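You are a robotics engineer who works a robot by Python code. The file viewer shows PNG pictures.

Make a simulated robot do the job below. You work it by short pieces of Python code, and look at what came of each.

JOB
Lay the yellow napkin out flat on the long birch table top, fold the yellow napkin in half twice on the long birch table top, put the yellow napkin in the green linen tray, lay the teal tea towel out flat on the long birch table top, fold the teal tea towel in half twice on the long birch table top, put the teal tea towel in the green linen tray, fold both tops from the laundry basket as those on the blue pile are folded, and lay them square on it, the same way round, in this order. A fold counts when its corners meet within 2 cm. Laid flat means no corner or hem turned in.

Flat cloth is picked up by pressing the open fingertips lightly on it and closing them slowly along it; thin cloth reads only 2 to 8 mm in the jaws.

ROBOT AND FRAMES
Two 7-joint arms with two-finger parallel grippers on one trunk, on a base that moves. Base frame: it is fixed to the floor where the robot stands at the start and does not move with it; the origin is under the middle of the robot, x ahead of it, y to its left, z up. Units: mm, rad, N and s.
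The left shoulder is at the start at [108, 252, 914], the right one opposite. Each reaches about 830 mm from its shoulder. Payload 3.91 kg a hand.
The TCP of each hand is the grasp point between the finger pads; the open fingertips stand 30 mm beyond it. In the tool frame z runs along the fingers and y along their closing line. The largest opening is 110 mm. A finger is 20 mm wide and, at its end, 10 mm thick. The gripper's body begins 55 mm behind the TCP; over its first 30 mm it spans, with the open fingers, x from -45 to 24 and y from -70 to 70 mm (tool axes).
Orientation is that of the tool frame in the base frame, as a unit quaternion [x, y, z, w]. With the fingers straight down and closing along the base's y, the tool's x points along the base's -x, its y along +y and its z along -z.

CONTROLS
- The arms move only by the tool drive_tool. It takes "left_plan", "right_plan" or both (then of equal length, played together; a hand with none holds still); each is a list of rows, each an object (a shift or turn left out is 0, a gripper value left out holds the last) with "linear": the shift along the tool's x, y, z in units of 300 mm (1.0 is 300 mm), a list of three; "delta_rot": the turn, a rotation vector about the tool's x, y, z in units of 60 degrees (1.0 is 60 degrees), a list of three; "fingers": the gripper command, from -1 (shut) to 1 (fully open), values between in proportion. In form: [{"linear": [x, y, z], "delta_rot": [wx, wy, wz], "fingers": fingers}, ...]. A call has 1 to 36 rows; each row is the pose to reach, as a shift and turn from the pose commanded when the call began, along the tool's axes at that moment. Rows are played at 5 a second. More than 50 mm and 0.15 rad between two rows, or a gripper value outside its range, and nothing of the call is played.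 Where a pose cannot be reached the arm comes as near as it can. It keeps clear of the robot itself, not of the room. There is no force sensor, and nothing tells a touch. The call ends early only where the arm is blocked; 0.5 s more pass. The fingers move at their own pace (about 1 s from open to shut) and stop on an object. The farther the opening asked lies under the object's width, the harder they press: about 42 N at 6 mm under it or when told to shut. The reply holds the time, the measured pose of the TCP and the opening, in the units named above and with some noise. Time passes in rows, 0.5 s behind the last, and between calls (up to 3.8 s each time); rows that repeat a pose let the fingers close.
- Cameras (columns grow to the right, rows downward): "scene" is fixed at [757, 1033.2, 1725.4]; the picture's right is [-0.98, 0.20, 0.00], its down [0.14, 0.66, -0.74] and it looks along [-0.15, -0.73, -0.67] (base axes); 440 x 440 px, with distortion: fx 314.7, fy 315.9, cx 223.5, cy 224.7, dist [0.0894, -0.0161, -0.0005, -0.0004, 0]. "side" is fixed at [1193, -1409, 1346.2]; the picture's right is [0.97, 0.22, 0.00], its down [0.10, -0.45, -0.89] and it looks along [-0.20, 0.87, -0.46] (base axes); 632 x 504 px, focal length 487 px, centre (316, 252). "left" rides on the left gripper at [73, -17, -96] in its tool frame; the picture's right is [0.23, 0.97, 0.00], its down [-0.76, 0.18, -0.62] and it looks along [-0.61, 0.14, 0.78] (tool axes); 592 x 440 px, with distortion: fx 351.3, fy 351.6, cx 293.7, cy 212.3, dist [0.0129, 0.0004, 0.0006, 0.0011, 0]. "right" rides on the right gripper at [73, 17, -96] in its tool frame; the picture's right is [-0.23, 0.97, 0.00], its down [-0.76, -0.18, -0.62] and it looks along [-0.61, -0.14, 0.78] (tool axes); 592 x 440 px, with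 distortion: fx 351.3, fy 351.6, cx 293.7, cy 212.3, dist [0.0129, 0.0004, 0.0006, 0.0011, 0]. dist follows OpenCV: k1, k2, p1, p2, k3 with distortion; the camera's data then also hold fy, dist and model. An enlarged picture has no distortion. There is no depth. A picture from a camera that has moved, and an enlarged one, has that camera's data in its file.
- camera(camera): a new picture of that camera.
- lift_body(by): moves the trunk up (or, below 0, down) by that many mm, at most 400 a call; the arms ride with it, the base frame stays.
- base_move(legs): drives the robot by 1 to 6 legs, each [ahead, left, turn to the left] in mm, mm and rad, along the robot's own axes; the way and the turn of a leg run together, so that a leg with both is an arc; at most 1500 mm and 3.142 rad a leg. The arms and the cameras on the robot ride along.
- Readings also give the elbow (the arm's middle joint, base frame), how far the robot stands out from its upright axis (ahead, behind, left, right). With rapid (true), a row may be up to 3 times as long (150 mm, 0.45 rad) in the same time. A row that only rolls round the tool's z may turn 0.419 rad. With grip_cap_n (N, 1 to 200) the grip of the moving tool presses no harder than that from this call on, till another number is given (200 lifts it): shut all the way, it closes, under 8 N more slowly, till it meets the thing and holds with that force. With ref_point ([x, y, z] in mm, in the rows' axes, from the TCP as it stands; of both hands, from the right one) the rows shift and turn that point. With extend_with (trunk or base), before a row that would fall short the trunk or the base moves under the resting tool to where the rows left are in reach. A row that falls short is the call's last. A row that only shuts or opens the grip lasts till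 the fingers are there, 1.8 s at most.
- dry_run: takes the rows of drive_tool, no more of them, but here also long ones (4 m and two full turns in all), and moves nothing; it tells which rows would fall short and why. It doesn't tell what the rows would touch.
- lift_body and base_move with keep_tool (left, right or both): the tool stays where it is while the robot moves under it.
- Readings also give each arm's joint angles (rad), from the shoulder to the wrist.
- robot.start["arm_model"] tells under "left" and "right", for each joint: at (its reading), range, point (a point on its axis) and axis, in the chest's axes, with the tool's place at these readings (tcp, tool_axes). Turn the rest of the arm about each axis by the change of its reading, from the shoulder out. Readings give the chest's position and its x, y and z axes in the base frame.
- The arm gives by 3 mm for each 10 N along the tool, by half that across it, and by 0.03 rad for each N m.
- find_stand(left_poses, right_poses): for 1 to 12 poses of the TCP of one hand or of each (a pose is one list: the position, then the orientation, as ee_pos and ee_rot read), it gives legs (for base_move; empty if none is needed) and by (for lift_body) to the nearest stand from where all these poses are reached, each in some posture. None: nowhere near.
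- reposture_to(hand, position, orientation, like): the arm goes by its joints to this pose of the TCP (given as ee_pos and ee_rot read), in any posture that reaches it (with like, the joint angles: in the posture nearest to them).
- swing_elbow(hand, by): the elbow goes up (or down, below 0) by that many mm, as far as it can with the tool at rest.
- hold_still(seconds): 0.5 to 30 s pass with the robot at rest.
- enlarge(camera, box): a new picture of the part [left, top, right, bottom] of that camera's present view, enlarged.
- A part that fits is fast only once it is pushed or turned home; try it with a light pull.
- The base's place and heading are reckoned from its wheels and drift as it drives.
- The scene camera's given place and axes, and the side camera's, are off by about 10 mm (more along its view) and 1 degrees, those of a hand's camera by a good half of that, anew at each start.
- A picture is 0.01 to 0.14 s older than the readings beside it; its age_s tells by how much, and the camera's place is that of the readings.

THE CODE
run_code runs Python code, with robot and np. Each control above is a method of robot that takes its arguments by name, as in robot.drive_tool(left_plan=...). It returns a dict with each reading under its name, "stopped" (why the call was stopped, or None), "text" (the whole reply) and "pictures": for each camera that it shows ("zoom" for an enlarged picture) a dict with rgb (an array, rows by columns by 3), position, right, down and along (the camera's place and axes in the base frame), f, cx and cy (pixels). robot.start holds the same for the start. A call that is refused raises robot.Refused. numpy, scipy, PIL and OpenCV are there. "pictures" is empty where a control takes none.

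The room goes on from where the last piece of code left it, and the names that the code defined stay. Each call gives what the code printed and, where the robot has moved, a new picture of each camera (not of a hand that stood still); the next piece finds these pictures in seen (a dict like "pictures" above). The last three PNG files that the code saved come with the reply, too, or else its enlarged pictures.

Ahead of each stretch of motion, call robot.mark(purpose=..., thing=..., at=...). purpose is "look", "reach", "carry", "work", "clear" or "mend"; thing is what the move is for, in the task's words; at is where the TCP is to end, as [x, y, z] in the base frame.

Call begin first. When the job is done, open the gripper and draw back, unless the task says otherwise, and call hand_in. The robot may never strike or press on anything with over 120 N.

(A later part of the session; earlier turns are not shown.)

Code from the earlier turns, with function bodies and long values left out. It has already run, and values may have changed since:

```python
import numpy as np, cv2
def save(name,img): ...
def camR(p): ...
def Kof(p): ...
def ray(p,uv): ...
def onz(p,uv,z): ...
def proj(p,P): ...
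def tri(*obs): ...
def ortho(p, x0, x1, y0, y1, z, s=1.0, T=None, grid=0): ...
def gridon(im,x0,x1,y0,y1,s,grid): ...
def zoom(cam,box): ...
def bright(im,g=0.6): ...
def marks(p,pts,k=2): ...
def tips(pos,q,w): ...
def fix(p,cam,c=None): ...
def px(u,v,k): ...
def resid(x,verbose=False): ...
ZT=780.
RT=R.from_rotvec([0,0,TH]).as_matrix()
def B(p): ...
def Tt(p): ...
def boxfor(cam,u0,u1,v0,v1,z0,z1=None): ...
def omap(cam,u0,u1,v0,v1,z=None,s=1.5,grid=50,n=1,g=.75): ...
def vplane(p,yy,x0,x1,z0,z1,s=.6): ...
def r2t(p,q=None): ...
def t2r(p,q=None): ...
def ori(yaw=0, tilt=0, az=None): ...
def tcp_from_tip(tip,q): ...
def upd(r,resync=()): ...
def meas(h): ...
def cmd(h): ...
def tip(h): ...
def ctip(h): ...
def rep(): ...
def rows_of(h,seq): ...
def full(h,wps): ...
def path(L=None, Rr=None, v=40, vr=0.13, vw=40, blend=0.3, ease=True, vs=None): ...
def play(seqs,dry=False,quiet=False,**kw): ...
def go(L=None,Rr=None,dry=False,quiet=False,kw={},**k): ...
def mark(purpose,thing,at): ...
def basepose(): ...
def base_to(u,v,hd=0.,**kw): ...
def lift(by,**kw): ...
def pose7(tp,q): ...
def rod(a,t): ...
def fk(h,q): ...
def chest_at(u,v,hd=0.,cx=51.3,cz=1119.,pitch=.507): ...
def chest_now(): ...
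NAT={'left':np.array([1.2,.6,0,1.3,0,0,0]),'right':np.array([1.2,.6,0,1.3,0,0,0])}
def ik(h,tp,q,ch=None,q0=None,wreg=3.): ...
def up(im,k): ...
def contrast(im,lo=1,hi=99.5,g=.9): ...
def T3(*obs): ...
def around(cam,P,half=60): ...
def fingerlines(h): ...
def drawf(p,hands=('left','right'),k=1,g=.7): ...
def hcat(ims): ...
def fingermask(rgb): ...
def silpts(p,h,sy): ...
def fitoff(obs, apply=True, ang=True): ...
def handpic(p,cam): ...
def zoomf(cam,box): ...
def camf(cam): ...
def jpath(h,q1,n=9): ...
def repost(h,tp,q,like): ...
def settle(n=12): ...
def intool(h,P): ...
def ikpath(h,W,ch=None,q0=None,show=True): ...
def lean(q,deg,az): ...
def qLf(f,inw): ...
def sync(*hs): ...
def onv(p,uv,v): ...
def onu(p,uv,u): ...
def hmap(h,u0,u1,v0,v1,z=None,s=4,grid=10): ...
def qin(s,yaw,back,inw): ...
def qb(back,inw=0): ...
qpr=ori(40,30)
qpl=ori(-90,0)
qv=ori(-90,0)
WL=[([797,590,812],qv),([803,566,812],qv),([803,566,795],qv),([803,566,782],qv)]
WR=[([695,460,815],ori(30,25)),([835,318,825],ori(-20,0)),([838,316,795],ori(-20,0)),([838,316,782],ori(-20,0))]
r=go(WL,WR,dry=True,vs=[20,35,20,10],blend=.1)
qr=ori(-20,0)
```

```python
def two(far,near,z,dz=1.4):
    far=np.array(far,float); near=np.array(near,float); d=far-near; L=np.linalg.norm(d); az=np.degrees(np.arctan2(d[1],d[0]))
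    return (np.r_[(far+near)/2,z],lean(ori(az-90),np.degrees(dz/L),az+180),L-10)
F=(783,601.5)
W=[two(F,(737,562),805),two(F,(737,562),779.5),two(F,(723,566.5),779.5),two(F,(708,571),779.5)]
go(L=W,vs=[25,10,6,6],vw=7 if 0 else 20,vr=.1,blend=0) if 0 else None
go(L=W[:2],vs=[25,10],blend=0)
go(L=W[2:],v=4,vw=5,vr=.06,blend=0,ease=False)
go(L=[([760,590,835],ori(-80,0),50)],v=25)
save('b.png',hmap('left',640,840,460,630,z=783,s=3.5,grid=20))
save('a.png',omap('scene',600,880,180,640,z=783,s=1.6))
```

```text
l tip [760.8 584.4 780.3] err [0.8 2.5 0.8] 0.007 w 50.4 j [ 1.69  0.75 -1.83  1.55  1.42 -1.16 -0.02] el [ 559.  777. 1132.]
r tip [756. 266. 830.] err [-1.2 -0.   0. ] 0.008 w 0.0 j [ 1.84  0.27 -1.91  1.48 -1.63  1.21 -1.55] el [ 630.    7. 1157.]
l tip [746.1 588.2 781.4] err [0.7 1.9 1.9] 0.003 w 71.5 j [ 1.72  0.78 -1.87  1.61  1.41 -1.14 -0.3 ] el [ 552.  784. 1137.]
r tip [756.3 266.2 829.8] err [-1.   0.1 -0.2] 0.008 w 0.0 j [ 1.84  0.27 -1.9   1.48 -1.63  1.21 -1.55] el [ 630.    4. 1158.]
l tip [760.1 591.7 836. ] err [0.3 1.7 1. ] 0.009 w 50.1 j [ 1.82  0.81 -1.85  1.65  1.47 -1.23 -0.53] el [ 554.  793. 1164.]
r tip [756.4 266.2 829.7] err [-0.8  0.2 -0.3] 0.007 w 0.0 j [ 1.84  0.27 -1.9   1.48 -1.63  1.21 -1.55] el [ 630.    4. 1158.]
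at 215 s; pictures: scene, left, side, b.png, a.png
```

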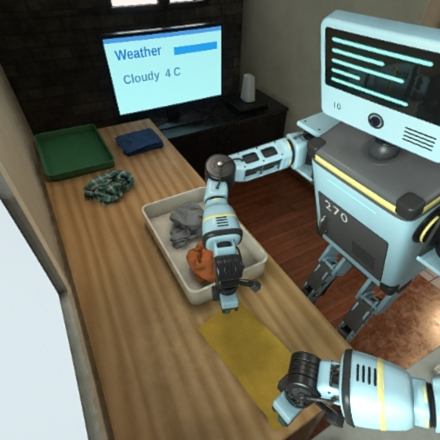

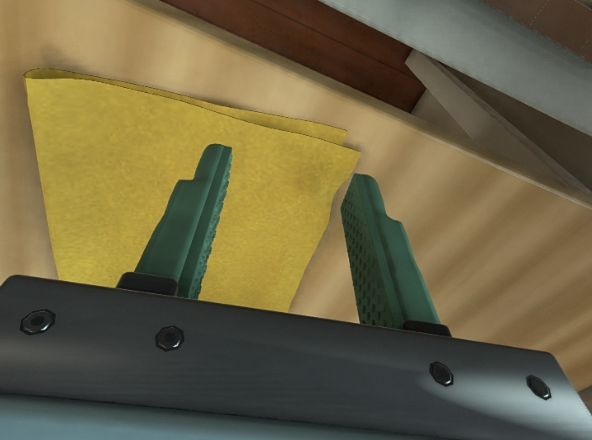

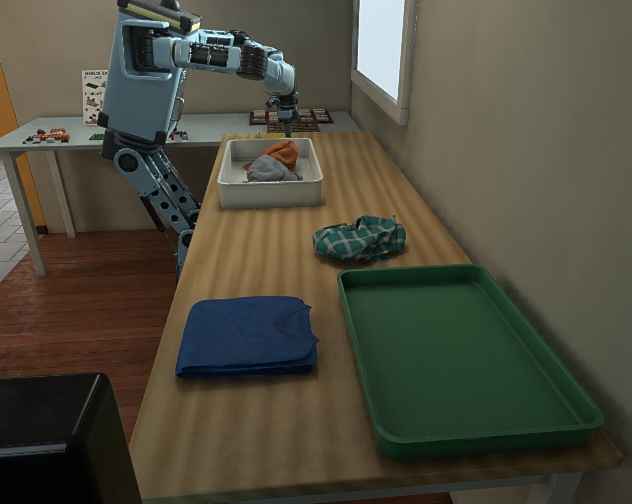

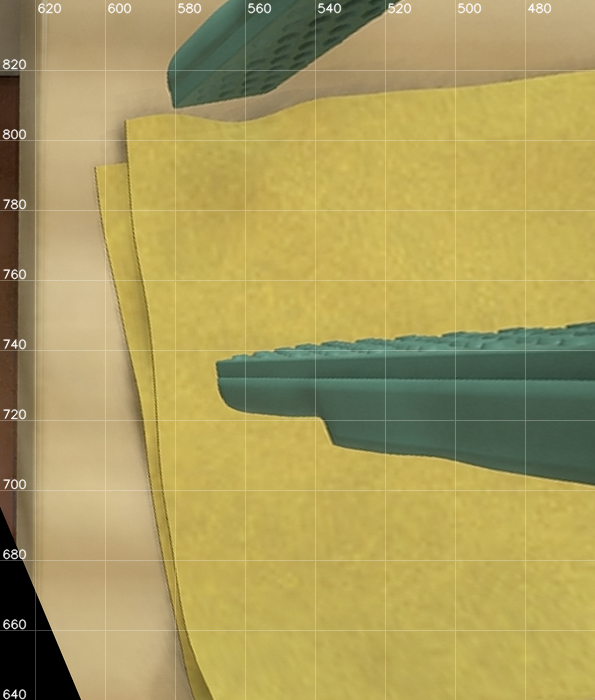

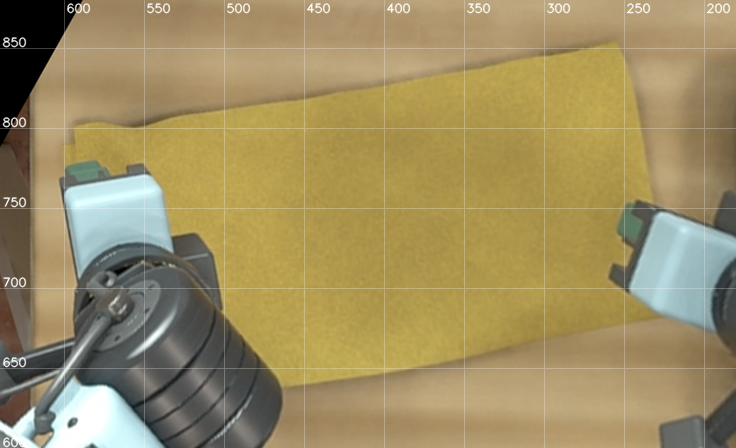

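```python
import inspect
rep()
save('a.png',omap('scene',560,920,160,650,s=2.2,grid=50,n=2))
save('b.png',up(bright(camf('scene')['rgb'],.75),2))
save('c.png',up(bright(camf('side')['rgb'],.75),1.6) if False else up(bright(camf('side')['rgb'],.75),2))
print(list(globals().keys()))
```

```text
l tip [760.1 591.7 836. ] err [0.3 1.7 1. ] 0.009 w 50.1 j [ 1.82  0.81 -1.85  1.65  1.47 -1.23 -0.53] el [ 554.  793. 1164.]
r tip [756.4 266.2 829.7] err [-0.8  0.2 -0.3] 0.007 w 0.0 j [ 1.84  0.27 -1.9   1.48 -1.63  1.21 -1.55] el [ 630.    4. 1158.]
['robot', 'np', '__builtins__', 'seen', 'cv2', 'json', 'Image', 'k', 'p', 'save', 'z', 'lib', '__warningregistry__', 'R', 'camR', 'Kof', 'ray', 'onz', 'proj', 'tri', 'S', 'lib2', 'ortho', 'gridon', 'time', 'zoom', 'bright', 'z1', 'z2', 'z3', 'zs', 'marks', 'tips', 'st', 'tp', 'least_squares', 'hl', 'hr', 'CORR', 'fix', 'Lp', 'Rp', 'px', 'known', 'shared', 'edges', 'cams', 'resid', 'extra_plane', 'x0', 'sol', 'cov', 'i', 'c', 'TH', 'ZT', 'RT', 'B', 'Tt', 'zoomf', 'SZ', 'camf', 'FULL', 'boxfor', 'omap', 'vplane', 'uv', 'lib3', 'Slerp', 'RD', 'STATE', 'OFF', 'r2t', 't2r', 'ori', 'tcp_from_tip', 'CMD', 'GR', 'upd', 'meas', 'cmd', 'tip', 'ctip', 'rep', 'rows_of', 'full', 'path', 'LAST', 'play', 'go', 'mark', 'basepose', 'base_to', 'lift', 'pose7', 'r', 'lib4', 'AM', 'rod', 'fk', 'chest_at', 'chest_now', 'NAT', 'ik', 'h', 'Rm', '_', 'q', 'pts', 'ch', 'rng', 'q0', 'x', 'el', 'up', 'contrast', 'n1', 'n2', 'n3', 'T3', 'a', 'b', 'o', 'around', 'fingerlines', 'drawf', 'hcat', 'zc', 'lib5', 'edt', 'map_coordinates', 'fingermask', 'silpts', 'fitoff', 'handpic', 'yaw', 'tilt', 'jpath', 'repost', 'q1', 'q2', 'W', 'h1', 's1', 'h2', 's2', 's3', 'l1', 'WR', 'WL', 'w', 'd', 'P', 'settle', 'l2', 'qL', 'intool', 'X', 't', 'ikpath', 'tl', 'lean', 'qLf',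 'WL1', 'WR1', 'WL2', 'WR2', 'sq', 'WL3', 'WR3', 'sync', 'qR', 'qL2', 'qL3', 'onv', 'onu', 'zr', 'zl', 'zs_', 'hmap', 'qP', 'qin', 'back', 'inw', 'x2', 'e2', 'el2', 'yr', 'qa', 'qb', 'qb2', 'sr', 'sl', 'sd', 'qpin', 'qpr', 'qpl', 'qv', 'qr', 'two', 'F', 'inspect', 'n', 'f']
at 215 s; pictures: a.png, b.png, c.png
```

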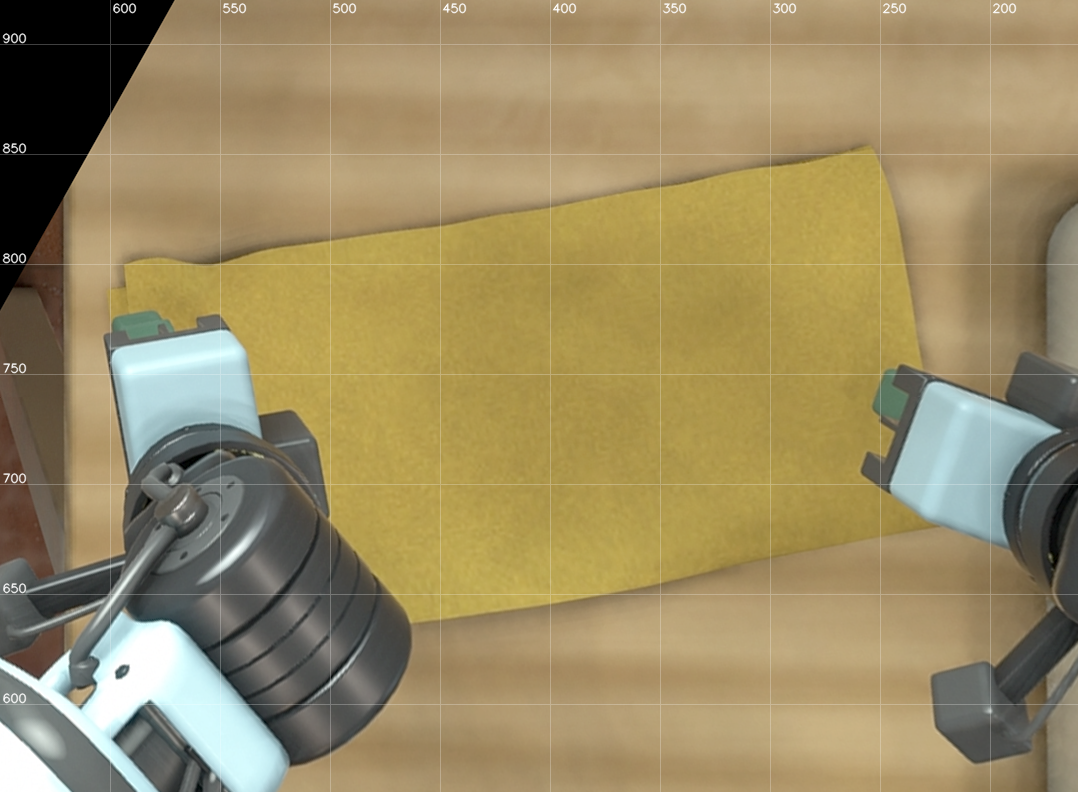

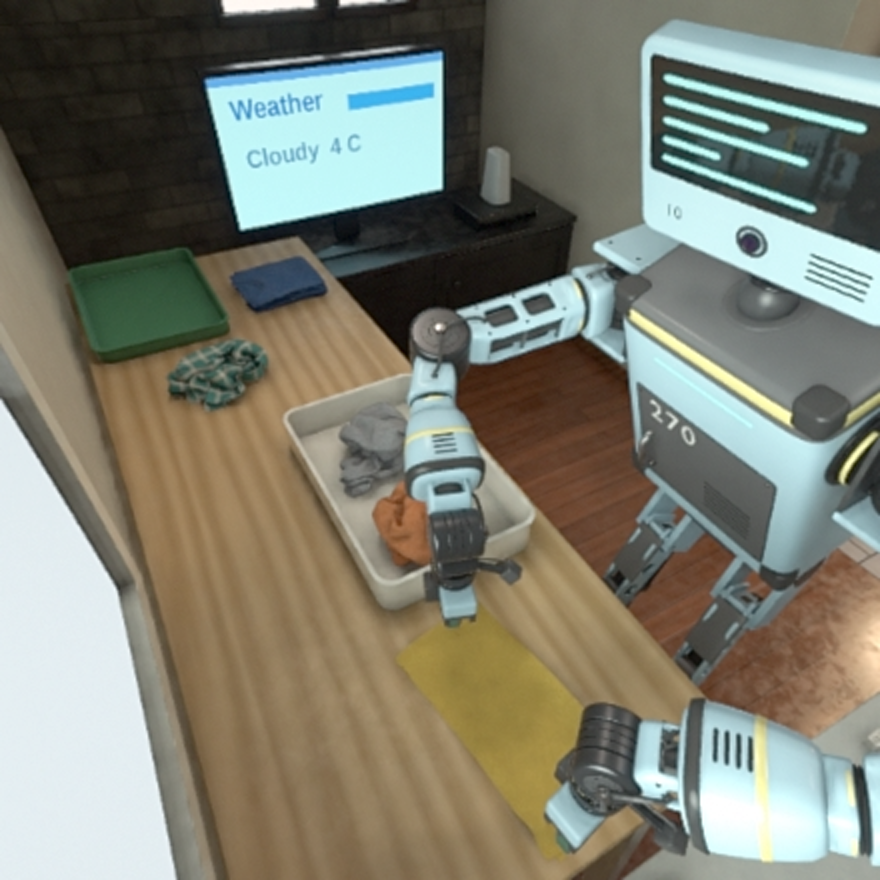

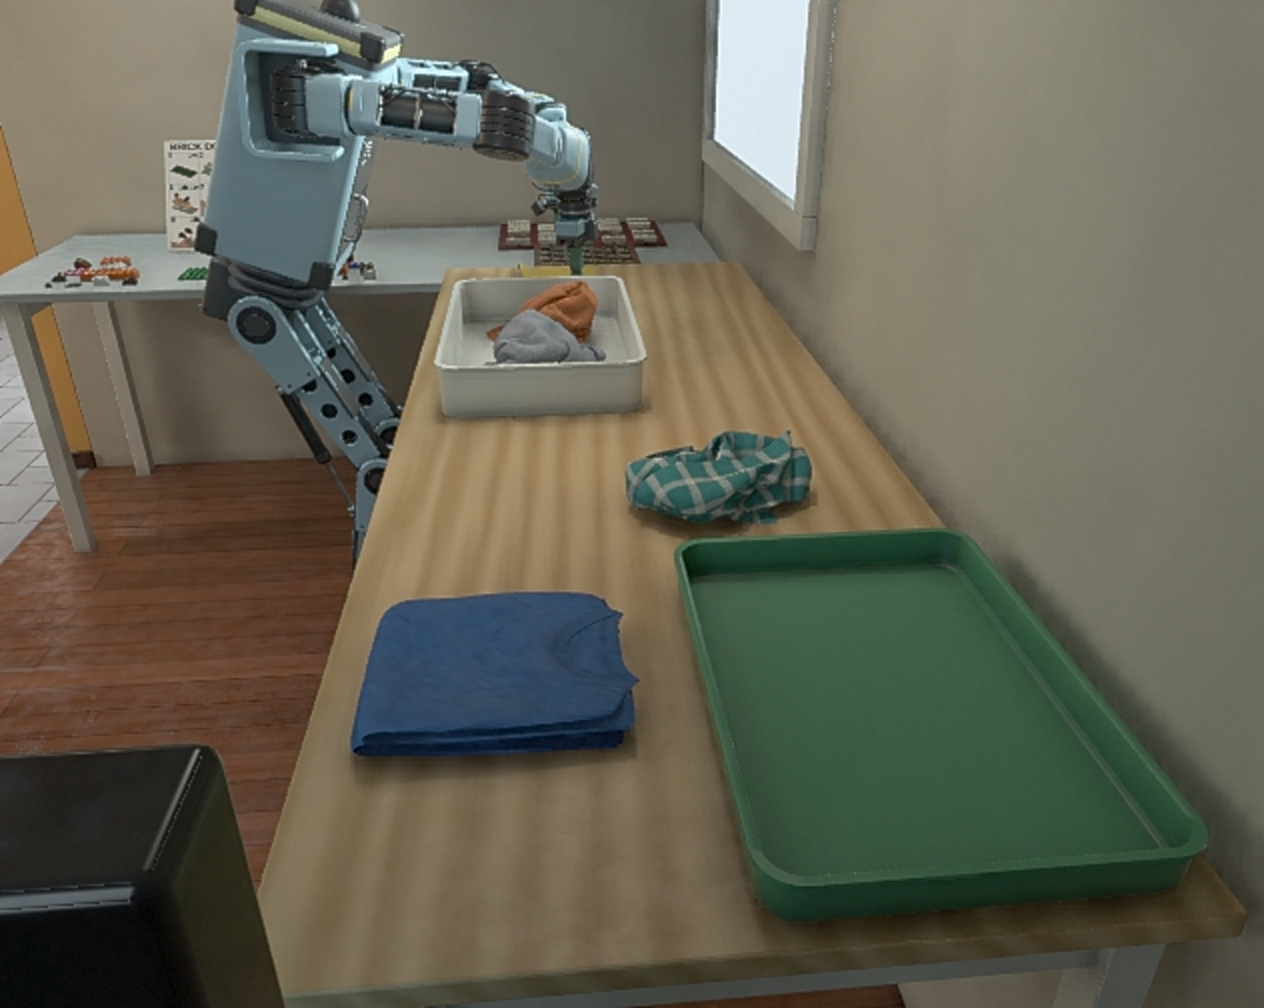

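```python
for h in ['left','right']:
    print(h,[ (np.round(j['range'],2)).tolist() for j in robot.start['arm_model'][h]['joints']] if 'joints' in robot.start['arm_model'][h] else robot.start['arm_model'][h])
pl=camf('left'); pr=camf('right')
save('a.png',hcat([bright(pl['rgb'],.8),bright(pr['rgb'],.8)]))
im1=gridon(bright(ortho(pl,560,900,170,640,ZT+1.5,2,T=RT),.8),560,900,170,640,2,50)
im2=gridon(bright(ortho(pr,560,900,170,640,ZT+1.5,2,T=RT),.8),560,900,170,640,2,50)
save('b.png',im1); save('c.png',im2)
```

```text
left {'at': [0.69883, 2.27155, 0.7573, 1.93836, 2.52322, -1.82666, 0.79255], 'range': [[-1.15192, 2.96706], [-0.40143, 2.56563], [-2.56563, 2.56563], [0.03491, 2.51327], [-2.86234, 2.86234], [-2.00713, 2.00713], [-3.00197, 3.00197]], 'point': [[20.0, 182.0, 0.0], [20.0, 252.0, 0.0], [-21.4, 328.3, 49.3], [-111.5, 493.1, 190.4], [-86.0, 442.1, 275.9], [-12.3, 298.4, 408.4], [23.4, 298.4, 366.5]], 'axis': [[0.0, -1.0, 0.0], [0.7656, 0.0, 0.6433], [0.4147, -0.7644, -0.4936], [0.8833, 0.4685, 0.0166], [-0.353, 0.688, -0.6341], [-0.5409, -0.7031, -0.4616], [-0.6492, 0.0001, 0.7606]], 'slides': [False, False, False, False, False, False, False], 'tcp': [111.1, 298.4, 263.8], 'tool_axes': [[-0.7606, -0.0014, -0.6492], [-0.001, 1.0, -0.001], [0.6492, -0.0001, -0.7606]]}
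right {'at': [2.91191, 0.40841, -1.30376, 1.59715, -0.90932, 2.00992, -1.71723], 'range': [[-1.15192, 2.96706], [-0.40143, 2.56563], [-2.56563, 2.56563], [0.03491, 2.51327], [-2.86234, 2.86234], [-2.00713, 2.00713], [-3.00197, 3.00197]], 'point': [[20.0, -182.0, 0.0], [20.0, -252.0, 0.0], [40.9, -291.7, 89.2], [84.4, -357.6, 310.4], [73.4, -280.8, 377.8], [36.8, -93.8, 463.3], [72.5, -93.8, 421.5]], 'axis': [[0.0, -1.0, 0.0], [0.9737, 0.0, -0.2277], [0.2089, -0.3972, 0.8936], [-0.9631, -0.2421, 0.1176], [-0.1751, 0.8954, 0.4095], [-0.7529, 0.1462, -0.6417], [0.6487, 0.0, -0.7611]], 'slides': [False, False, False, False, False, False, False], 'tcp': [160.0, -93.8, 318.7], 'tool_axes': [[-0.7611, 0.0002, -0.6487], [0.0002, 1.0, 0.0001], [0.6487, 0.0, -0.7611]]}
at 215 s; pictures: a.png, b.png, c.png
```

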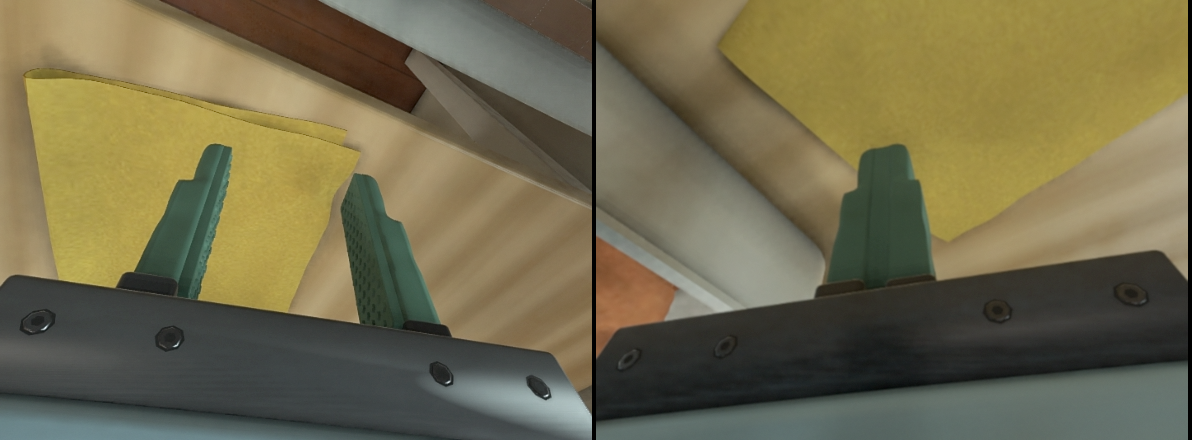

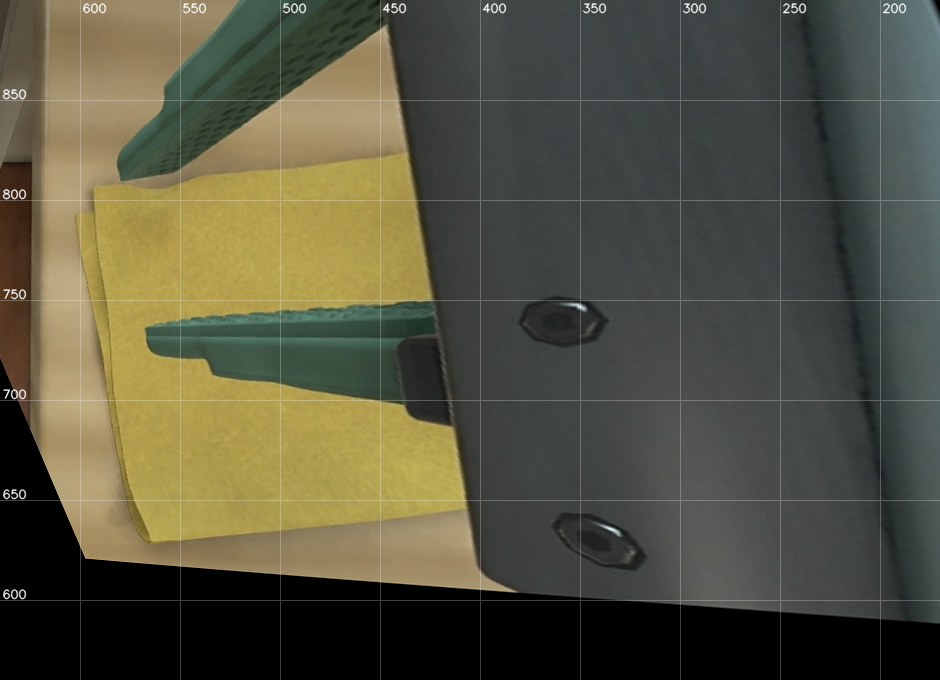

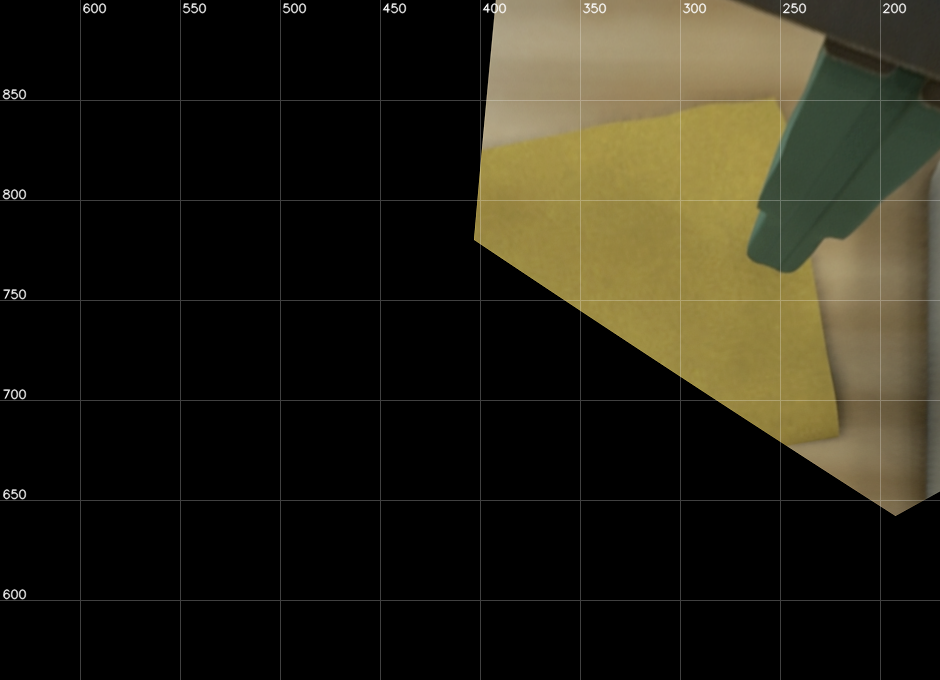

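```python
def showW(W):
    for w in W:
        if w is None: print(None); continue
        t,q,wd=w
        if q is not None:
            M=q.as_matrix() if hasattr(q,'as_matrix') else q
            print(None if t is None else np.round(t,1),'z',np.round(M[:,2],3),'y',np.round(M[:,1],2),wd)
        else: print(t,None,wd)
print('F',F)
for n in ['W','WL','WR']:
    print(n)
    try: showW(globals()[n])
    except Exception as e: print(e)
print(type(ori(0)))
import dis
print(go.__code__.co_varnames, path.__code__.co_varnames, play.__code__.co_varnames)
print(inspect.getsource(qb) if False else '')
for a in [(9,0),(-171,0),(-270,0)]:
    print(a, np.round(ori(*a).as_matrix(),2).tolist())
print(np.round(qb(20,10).as_matrix(),2))
```

```text
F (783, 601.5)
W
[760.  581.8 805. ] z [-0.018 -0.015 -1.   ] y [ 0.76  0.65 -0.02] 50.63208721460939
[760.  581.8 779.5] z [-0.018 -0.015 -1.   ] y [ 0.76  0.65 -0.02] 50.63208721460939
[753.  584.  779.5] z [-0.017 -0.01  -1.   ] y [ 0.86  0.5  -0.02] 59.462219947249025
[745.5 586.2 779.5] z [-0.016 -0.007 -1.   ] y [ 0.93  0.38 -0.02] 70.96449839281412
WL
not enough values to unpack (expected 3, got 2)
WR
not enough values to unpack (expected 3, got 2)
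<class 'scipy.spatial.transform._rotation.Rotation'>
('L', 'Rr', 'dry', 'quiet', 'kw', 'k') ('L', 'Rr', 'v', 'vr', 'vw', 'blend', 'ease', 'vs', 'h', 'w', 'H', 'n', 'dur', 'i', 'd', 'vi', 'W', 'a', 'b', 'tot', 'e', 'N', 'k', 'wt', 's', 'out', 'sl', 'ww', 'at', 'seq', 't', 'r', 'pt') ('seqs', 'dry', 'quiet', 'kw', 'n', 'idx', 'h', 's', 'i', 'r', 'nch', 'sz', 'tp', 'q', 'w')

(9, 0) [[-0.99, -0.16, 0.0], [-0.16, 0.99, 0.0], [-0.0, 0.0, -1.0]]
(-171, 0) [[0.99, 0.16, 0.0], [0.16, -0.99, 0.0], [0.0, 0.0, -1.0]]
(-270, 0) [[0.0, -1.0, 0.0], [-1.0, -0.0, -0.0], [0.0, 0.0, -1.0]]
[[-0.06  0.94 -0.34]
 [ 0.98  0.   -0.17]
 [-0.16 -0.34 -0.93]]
at 215 s; pictures: none, as the robot has not moved
```

```python
F=np.array([785.2,602.0]); N0=F-50*np.array([np.cos(np.radians(101)),np.sin(np.radians(101))])
w0=two(F,N0,797)
r=go(L=[w0],dry=True); print(r['text'][:200])
mark('reach','yellow napkin',w0[0])
r=go(L=[w0],vr=0.14)
rep()
save('a.png',hmap('left',730,840,520,630,s=7,grid=10))
save('b.png',bright(camf('left')['rgb'],.8))
```

```text
dry 14 rows: every row is in reach
every row is in reach
l tip [788.7 578.6 798.5] err [-1.2  0.9  1.5] 0.009 w 41.0 j [ 1.71  0.71 -1.8   1.46  1.46 -1.18  0.97] el [ 567.  763. 1134.]
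r tip [756.3 266.2 829.7] err [-0.9  0.2 -0.3] 0.007 w 0.0 j [ 1.83  0.27 -1.91  1.48 -1.63  1.21 -1.55] el [ 634.    6. 1161.]
l tip [788.7 578.6 798.5] err [-1.2  0.9  1.5] 0.009 w 41.0 j [ 1.71  0.71 -1.8   1.46  1.46 -1.18  0.97] el [ 567.  763. 1134.]
r tip [756.3 266.2 829.7] err [-0.9  0.2 -0.3] 0.007 w 0.0 j [ 1.83  0.27 -1.91  1.48 -1.63  1.21 -1.55] el [ 634.    6. 1161.]
at 218 s; pictures: scene, left, side, a.png, b.png
```

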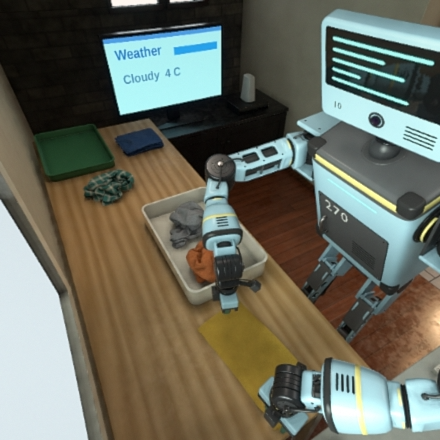

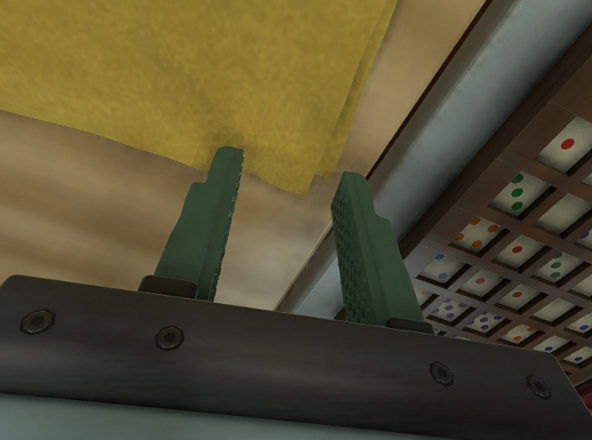

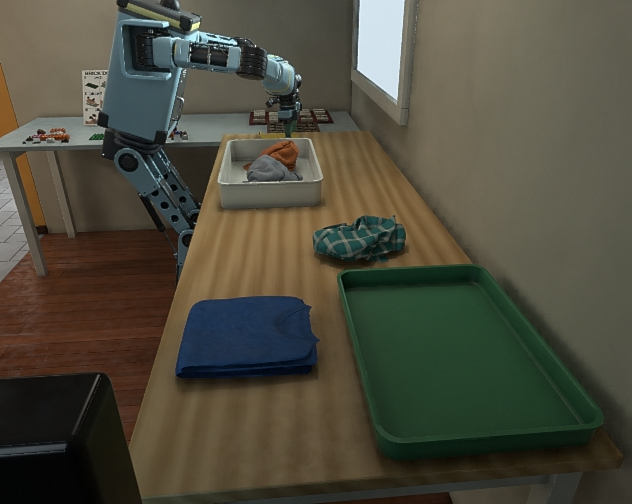

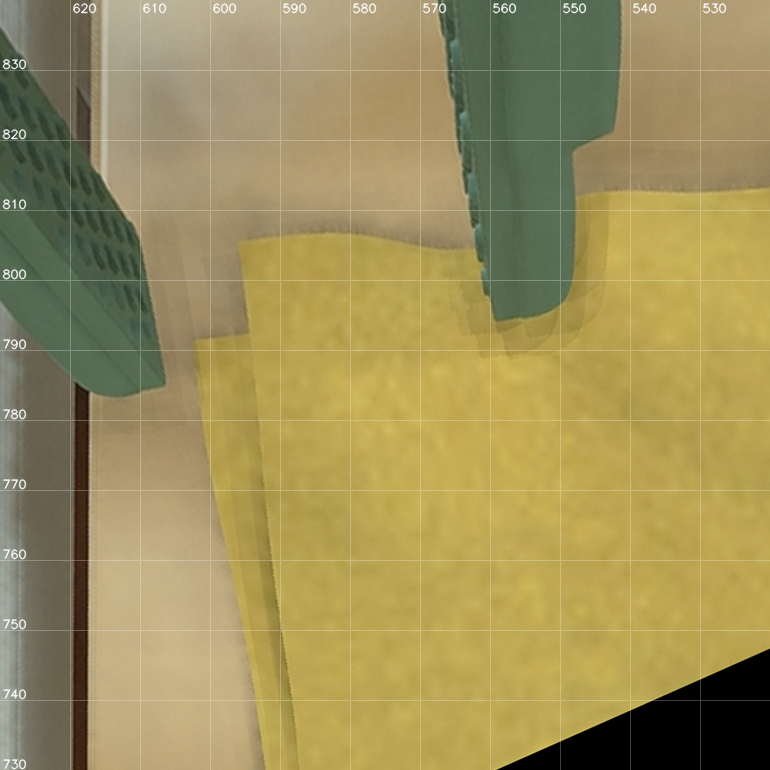

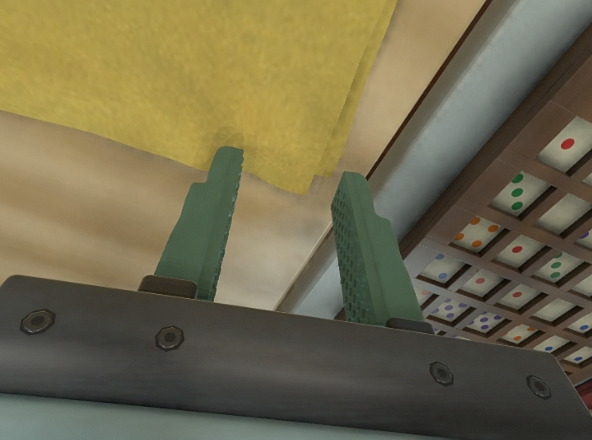

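```python
F=np.array([781.0,597.0]); N0=F-50*np.array([np.cos(np.radians(101)),np.sin(np.radians(101))]); N1=N0+[-16,3]
W=[two(F,N0,788),two(F,N0,779.5)]
mark('work','yellow napkin',two(F,N1,779.5)[0])
go(L=W,v=8,blend=0,quiet=True)
go(L=[two(F,(N0+N1)/2,779.5),two(F,N1,779.5)],v=4,vr=0.05,quiet=True); rep()
a=hmap('left',730,840,520,630,s=5,grid=10)
go(L=[two(F,N1,800)],v=15,quiet=True); rep()
save('a.png',hcat([a,hmap('left',730,840,520,630,s=5,grid=10)]))
```

```text
l tip [778.3 574.4 781.5] err [0.6 0.3 2. ] 0.007 w 37.1 j [ 1.67  0.71 -1.8   1.48  1.43 -1.16  0.67] el [ 567.  766. 1123.]
r tip [756.2 266.1 829.8] err [-1.   0.  -0.2] 0.008 w 0.0 j [ 1.83  0.27 -1.91  1.48 -1.63  1.21 -1.55] el [ 634.    6. 1161.]
l tip [776.6 575.5 798.9] err [-1.   1.3 -1.1] 0.008 w 37.2 j [ 1.72  0.73 -1.81  1.52  1.45 -1.18  0.68] el [ 564.  771. 1137.]
r tip [756.4 266.2 829.8] err [-0.8  0.2 -0.2] 0.007 w 0.0 j [ 1.83  0.27 -1.91  1.48 -1.63  1.21 -1.55] el [ 631.    7. 1161.]
at 222 s; pictures: scene, left, side, a.png
```

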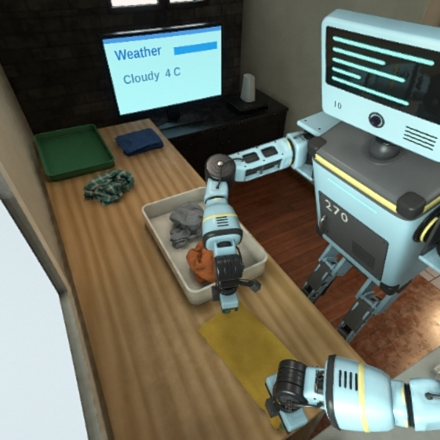

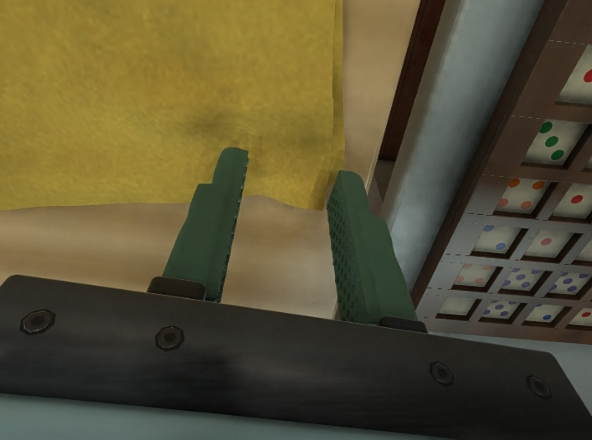

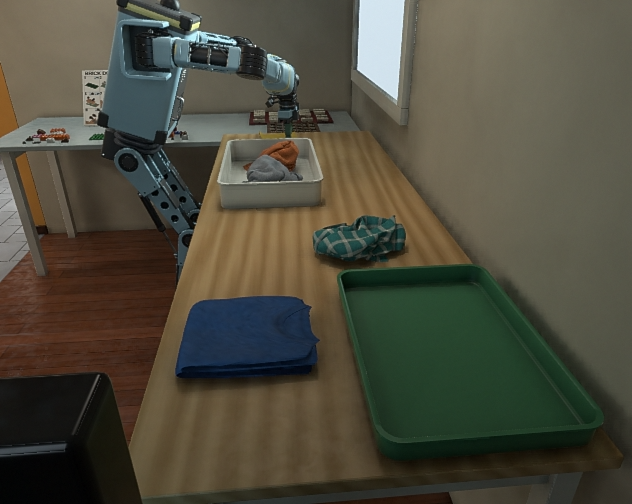

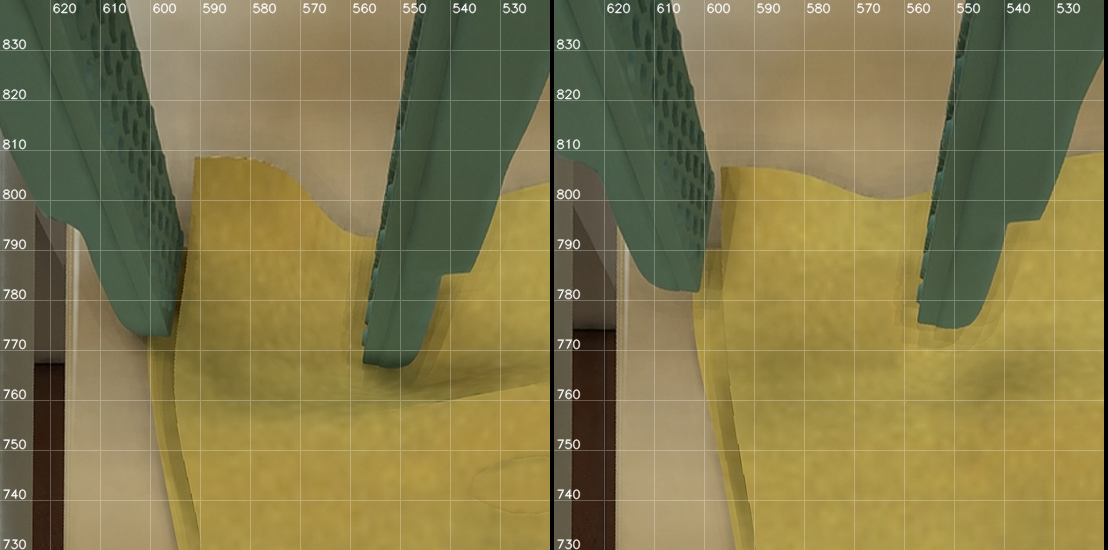

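```python
Mf=np.array([822.5,427.5]); Mn=np.array([655.0,394.5]); e=(Mf-Mn)/np.linalg.norm(Mf-Mn); azc=np.degrees(np.arctan2(e[1],e[0])); print(azc)
Pf=Mf-e*27; Pn=Mn+e*23; print(Pf,Pn,np.linalg.norm(Pf-Pn))
ln=3
qF=lean(ori(azc-180),ln,azc+180); qN=lean(ori(azc),ln,azc)
WL=[((735,500,850),ori(5),46),((*Pn,812),qN,46)]
WR=[((790,340,860),ori(-95),30),((*Pf,812),qF,46)]
r=go(L=WL,Rr=WR,dry=True,vr=0.14); print(r['text'][:600])
ikpath('right',[(w[0],w[1]) for w in WR]+[((*Pf,990),qF),((760,380,990),ori(-220)),((740,350,990),ori(-270)),((600,350,800),lean(ori(-270),25,0))])
ikpath('left',[(w[0],w[1]) for w in WL]+[((*Pn,990),qN),((700,450,990),ori(-40)),((740,470,990),ori(-90)),((600,470,800),lean(ori(-90),25,0))])
```

```text
11.145384449922256
[796.00922384 422.28092171] [677.56621673 398.94588151] 120.71979967186003
dry 20 rows: right hand would fall short: row 19, 20 (row 19: the arm would meet the robot's body; short by 4.0 mm and 0.052 rad; the last pose is in reach with the trunk moved by -100.0 mm; with extend_with the robot looks for a place from which the rows are in reach)
right hand would fall short: row 19, 20 (row 19: the arm would meet the robot's body; short by 4.0 mm and 0.052 rad; the last pose is in reach with the trunk moved by -100.0 mm; with extend_with the robot looks for a place from which the rows are in reach)
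r [790. 340. 860.] [ 1.85  0.03 -1.85  1.15 -1.52  1.28 -0.35] 0.0 [ 637.   86. 1165.]
r [796. 422. 812.] [ 1.61 -0.35 -1.62  0.5  -1.73  1.38  0.68] 3.0 [ 592.  210. 1105.]
r [796. 422. 990.] [ 1.91 -0.26 -1.49  0.75 -1.6   1.65  0.82] 0.0 [ 619.  180. 1197.]
r [760. 380. 990.] [ 1.89 -0.   -1.49  1.26 -1.62  1.64  1.96] 0.0 [ 637.   97. 1191.]
r [740. 350. 990.] [ 1.88  0.11 -1.49  1.45 -1.62  1.65  2.9 ] 0.0 [ 639.   59. 1188.]
r [600. 350. 800.] [ 0.98  0.15 -1.35  1.97 -2.81  1.86  2.95] 23.8 [507.  47. 932.]
l [735. 500. 850.] [ 1.78  0.67 -1.77  1.75  1.4  -1.32  1.21] 0.0 [ 579.  753. 1152.]
l [678. 399. 812.] [ 1.68  0.44 -1.8   1.84  1.21 -1.32  1.67] 0.0 [ 606.  687. 1118.]
l [678. 399. 990.] [ 1.95  0.49 -1.57  1.98  1.55 -1.58  1.68] 0.0 [ 611.  700. 1209.]
l [700. 450. 990.] [ 1.95  0.62 -1.57  1.93  1.6  -1.58  0.61] 0.0 [ 591.  739. 1207.]
l [740. 470. 990.] [ 1.95  0.62 -1.57  1.79  1.6  -1.58 -0.41] 0.0 [ 591.  740. 1207.]
l [600. 470. 800.] [ 1.51  0.7  -1.96  2.36  0.45 -1.48  0.28] 0.0 [ 548.  765. 1080.]
at 222 s; pictures: scene, side
```

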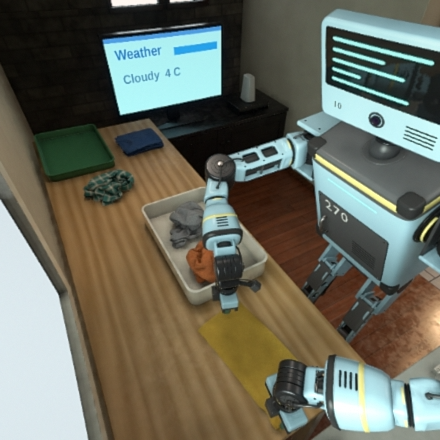

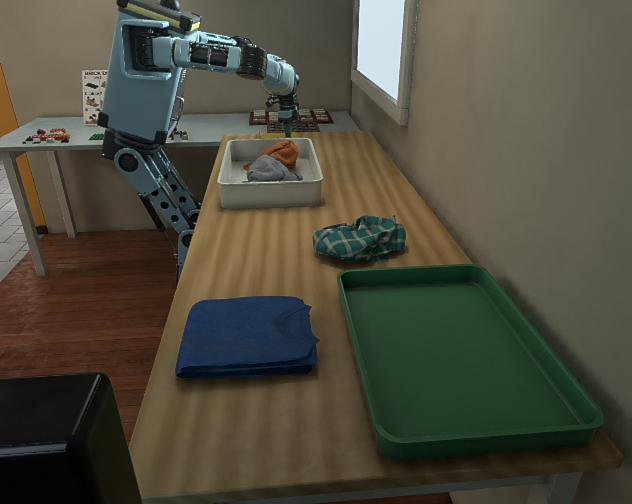

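```python
qF=lean(ori(azc-180),ln,azc+180); qN=lean(ori(azc),ln,azc)
print(NAT)
tR=np.array([*Pn,880.])+[0,-20,0]
sol=ik('right',tR,qN,q0=np.array([1.8,.3,-1.85,1.65,1.5,-1.2,1.0])); print(sol)
jpath('right',sol[0],n=11)
```

```text
{'left': array([1.2, 0.6, 0. , 1.3, 0. , 0. , 0. ]), 'right': array([1.2, 0.6, 0. , 1.3, 0. , 0. , 0. ])}
(array([ 1.84195629,  0.05939122, -1.78012629,  1.61294766,  1.43188189,
       -1.3513093 ,  1.39039156]), np.float64(0.009607530821771302), array([ 637.33180132,   76.79603297, 1166.25169659]))
   [755. 267. 830.] [ 0. -0. -1.] [ 631.    6. 1160.]
   [713. 354. 851.] [-0.15  0.34 -0.93] [ 633.   13. 1161.]
   [693. 431. 896.] [-0.21  0.63 -0.74] [ 634.   20. 1161.]
   [698. 488. 949.] [-0.15  0.84 -0.52] [ 635.   27. 1162.]
   [725. 521. 992.] [ 0.01  0.94 -0.35] [ 636.   34. 1163.]
   [ 764.  532. 1013.] [ 0.23  0.93 -0.28] [ 636.   41. 1163.]
   [ 798.  522. 1004.] [ 0.42  0.84 -0.34] [ 637.   48. 1164.]
   [811. 498. 972.] [ 0.53  0.68 -0.51] [ 637.   56. 1164.]
   [795. 463. 929.] [ 0.49  0.48 -0.73] [ 637.   63. 1165.]
   [747. 423. 894.] [ 0.32  0.25 -0.91] [ 637.   70. 1166.]
   [678. 379. 880.] [ 0.05  0.01 -1.  ] [ 637.   77. 1166.]
at 222 s; pictures: none, as the robot has not moved
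```

```python
tR=np.array([680,250,900.])
sol=ik('right',tR,ori(11),q0=np.array([1.8,.3,-1.85,1.65,1.5,-1.2,1.0])); print(sol)
jpath('right',sol[0],n=11)
```

```text
(array([ 1.90559385,  0.43031562, -1.79333716,  1.88581175,  1.48861161,
       -1.35811927,  1.27662034]), np.float64(0.006142379473555656), array([ 619.77081202,  -45.03557084, 1187.30424884]))
   [755. 267. 830.] [ 0. -0. -1.] [ 631.    6. 1160.]
   [714. 342. 853.] [-0.15  0.35 -0.93] [6.310e+02 1.000e+00 1.163e+03]
   [696. 406. 901.] [-0.21  0.64 -0.74] [ 630.   -4. 1166.]
   [706. 450. 957.] [-0.13  0.85 -0.52] [ 629.   -9. 1169.]
   [ 738.  468. 1001.] [ 0.05  0.94 -0.35] [ 628.  -15. 1171.]
   [ 781.  462. 1022.] [ 0.28  0.92 -0.28] [ 627.  -20. 1174.]
   [ 816.  436. 1013.] [ 0.47  0.81 -0.35] [ 626.  -25. 1177.]
   [828. 396. 982.] [ 0.56  0.63 -0.53] [ 624.  -30. 1179.]
   [807. 349. 941.] [ 0.5   0.43 -0.75] [ 623.  -35. 1182.]
   [754. 299. 908.] [ 0.3   0.21 -0.93] [ 621.  -40. 1185.]
   [680. 250. 900.] [-0.  0. -1.] [ 620.  -45. 1187.]
at 222 s; pictures: none, as the robot has not moved
```

```python
mark('reach','yellow napkin',(*Pn,812))
try:
    r=repost('right',tR,ori(11),list(sol[0])); print(r['text'][:300] if r else None)
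except robot.Refused as ex: print('refused',ex)
rep()
WL=[((800,520,850),ori(-90),42),((*Pf,812),qF,46)]
WR=[((678,330,860),ori(11),30),((*Pn,812),qN,46)]
r=go(L=WL,Rr=WR,dry=True,vr=0.14); print(r['text'][:600])
save('a.png',omap('scene',560,920,160,650,s=2.2,grid=50,n=2))
```

```text
None
l tip [776.9 575.7 798.7] err [-0.7  1.6 -1.3] 0.008 w 37.2 j [ 1.72  0.73 -1.81  1.52  1.45 -1.18  0.68] el [ 564.  771. 1137.]
r tip [680.5 251.  899.8] err [0. 0. 0.] 0.000 w 0.0 j [ 1.86  0.44 -1.74  1.89  1.45 -1.4   1.28] el [ 619.  -48. 1175.]
t: 227.4
left_ee_pos: [560.1, 793.6, 828.7]
left_ee_rot: [-0.09, 0.996, -0.012, -0.001]
left_grip_width: 37.2
left_joint angles: [1.717, 0.726, -1.81, 1.515, 1.454, -1.182, 0.679]
left_elbow: [296.4, 910.8, 1136.8]
right_ee_pos: [571.6, 454.2, 929.8]
right_ee_rot: [-0.254, 0.967, 0.001, 0.001]
right
l tip [776.9 575.7 798.7] err [-0.7  1.6 -1.3] 0.008 w 37.2 j [ 1.72  0.73 -1.81  1.52  1.45 -1.18  0.68] el [ 564.  771. 1137.]
r tip [680.5 251.  899.8] err [0. 0. 0.] 0.000 w 0.0 j [ 1.86  0.44 -1.74  1.89  1.45 -1.4   1.28] el [ 619.  -48. 1175.]
dry 22 rows: every row is in reach
every row is in reach
at 227 s; pictures: scene, right, side, a.png
```

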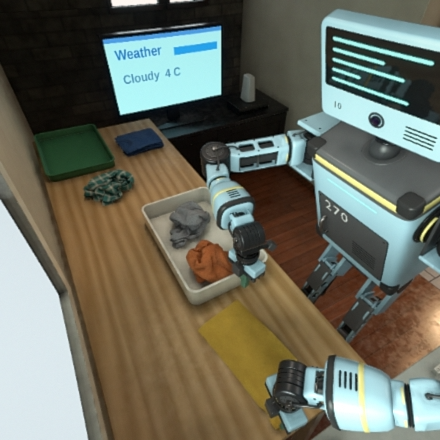

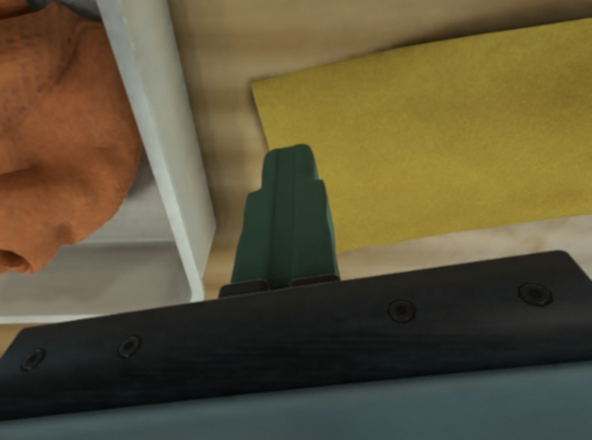

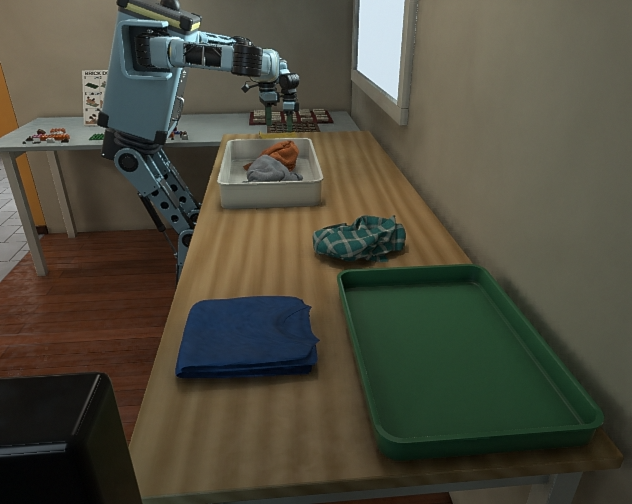

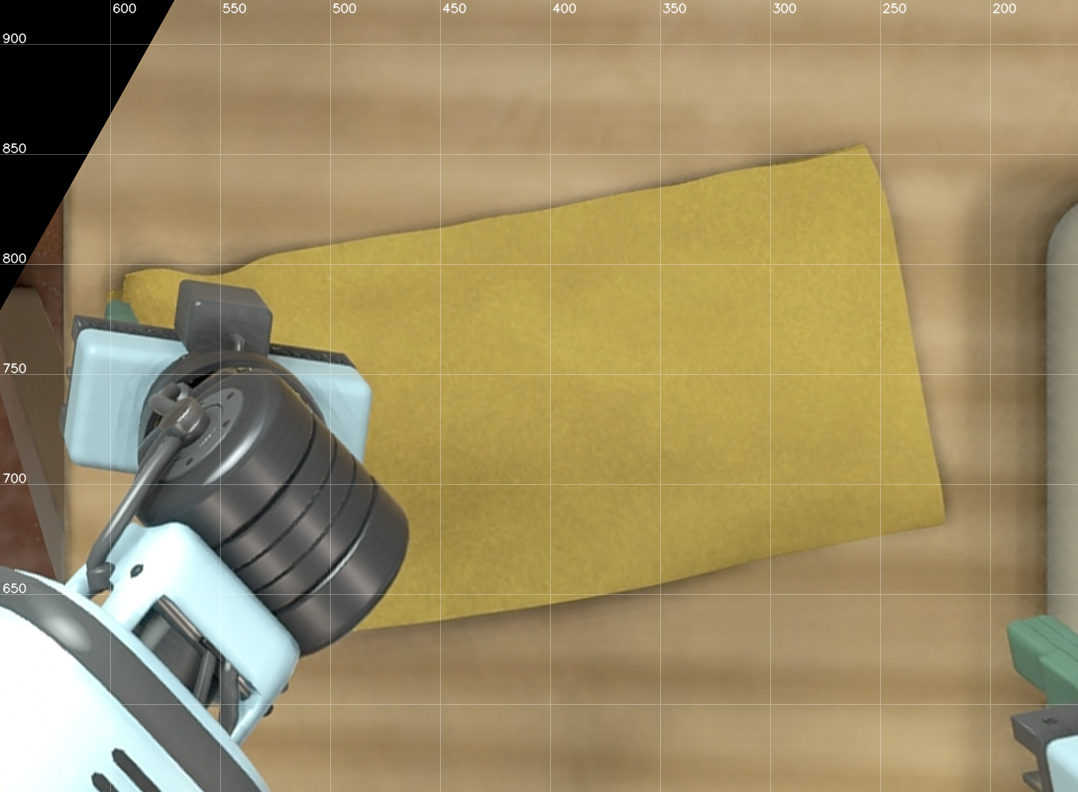

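```python
mark('reach','yellow napkin',(*Pf,812))
WL=[((800,520,850),ori(-90),42),((*Pf,800),qF,46)]
WR=[((678,330,860),ori(11),30),((*Pn,800),qN,46)]
r=go(L=WL,Rr=WR,vr=0.14,quiet=True); rep()
save('a.png',omap('scene',560,920,160,650,s=2.2,grid=50,n=2))
pl=camf('left'); pr=camf('right')
im1=gridon(bright(ortho(pl,600,880,200,630,ZT+2.5,2,T=RT),.8),600,880,200,630,2,50)
im2=gridon(bright(ortho(pr,600,880,200,630,ZT+2.5,2,T=RT),.8),600,880,200,630,2,50)
save('b.png',hcat([im1,im2]))
```

```text
l tip [795.1 423.4 800.5] err [-0.7  0.9  0.4] 0.010 w 45.8 j [ 1.73  0.31 -1.83  1.25  1.54 -1.25 -1.99] el [ 624.  646. 1126.]
r tip [676.9 397.4 800.2] err [-0.6 -1.4  0.2] 0.006 w 45.9 j [ 1.67 -0.02 -1.83  1.45  1.3  -1.29  1.35] el [ 627.  103. 1106.]
at 232 s; pictures: scene, right, left, side, a.png, b.png
```

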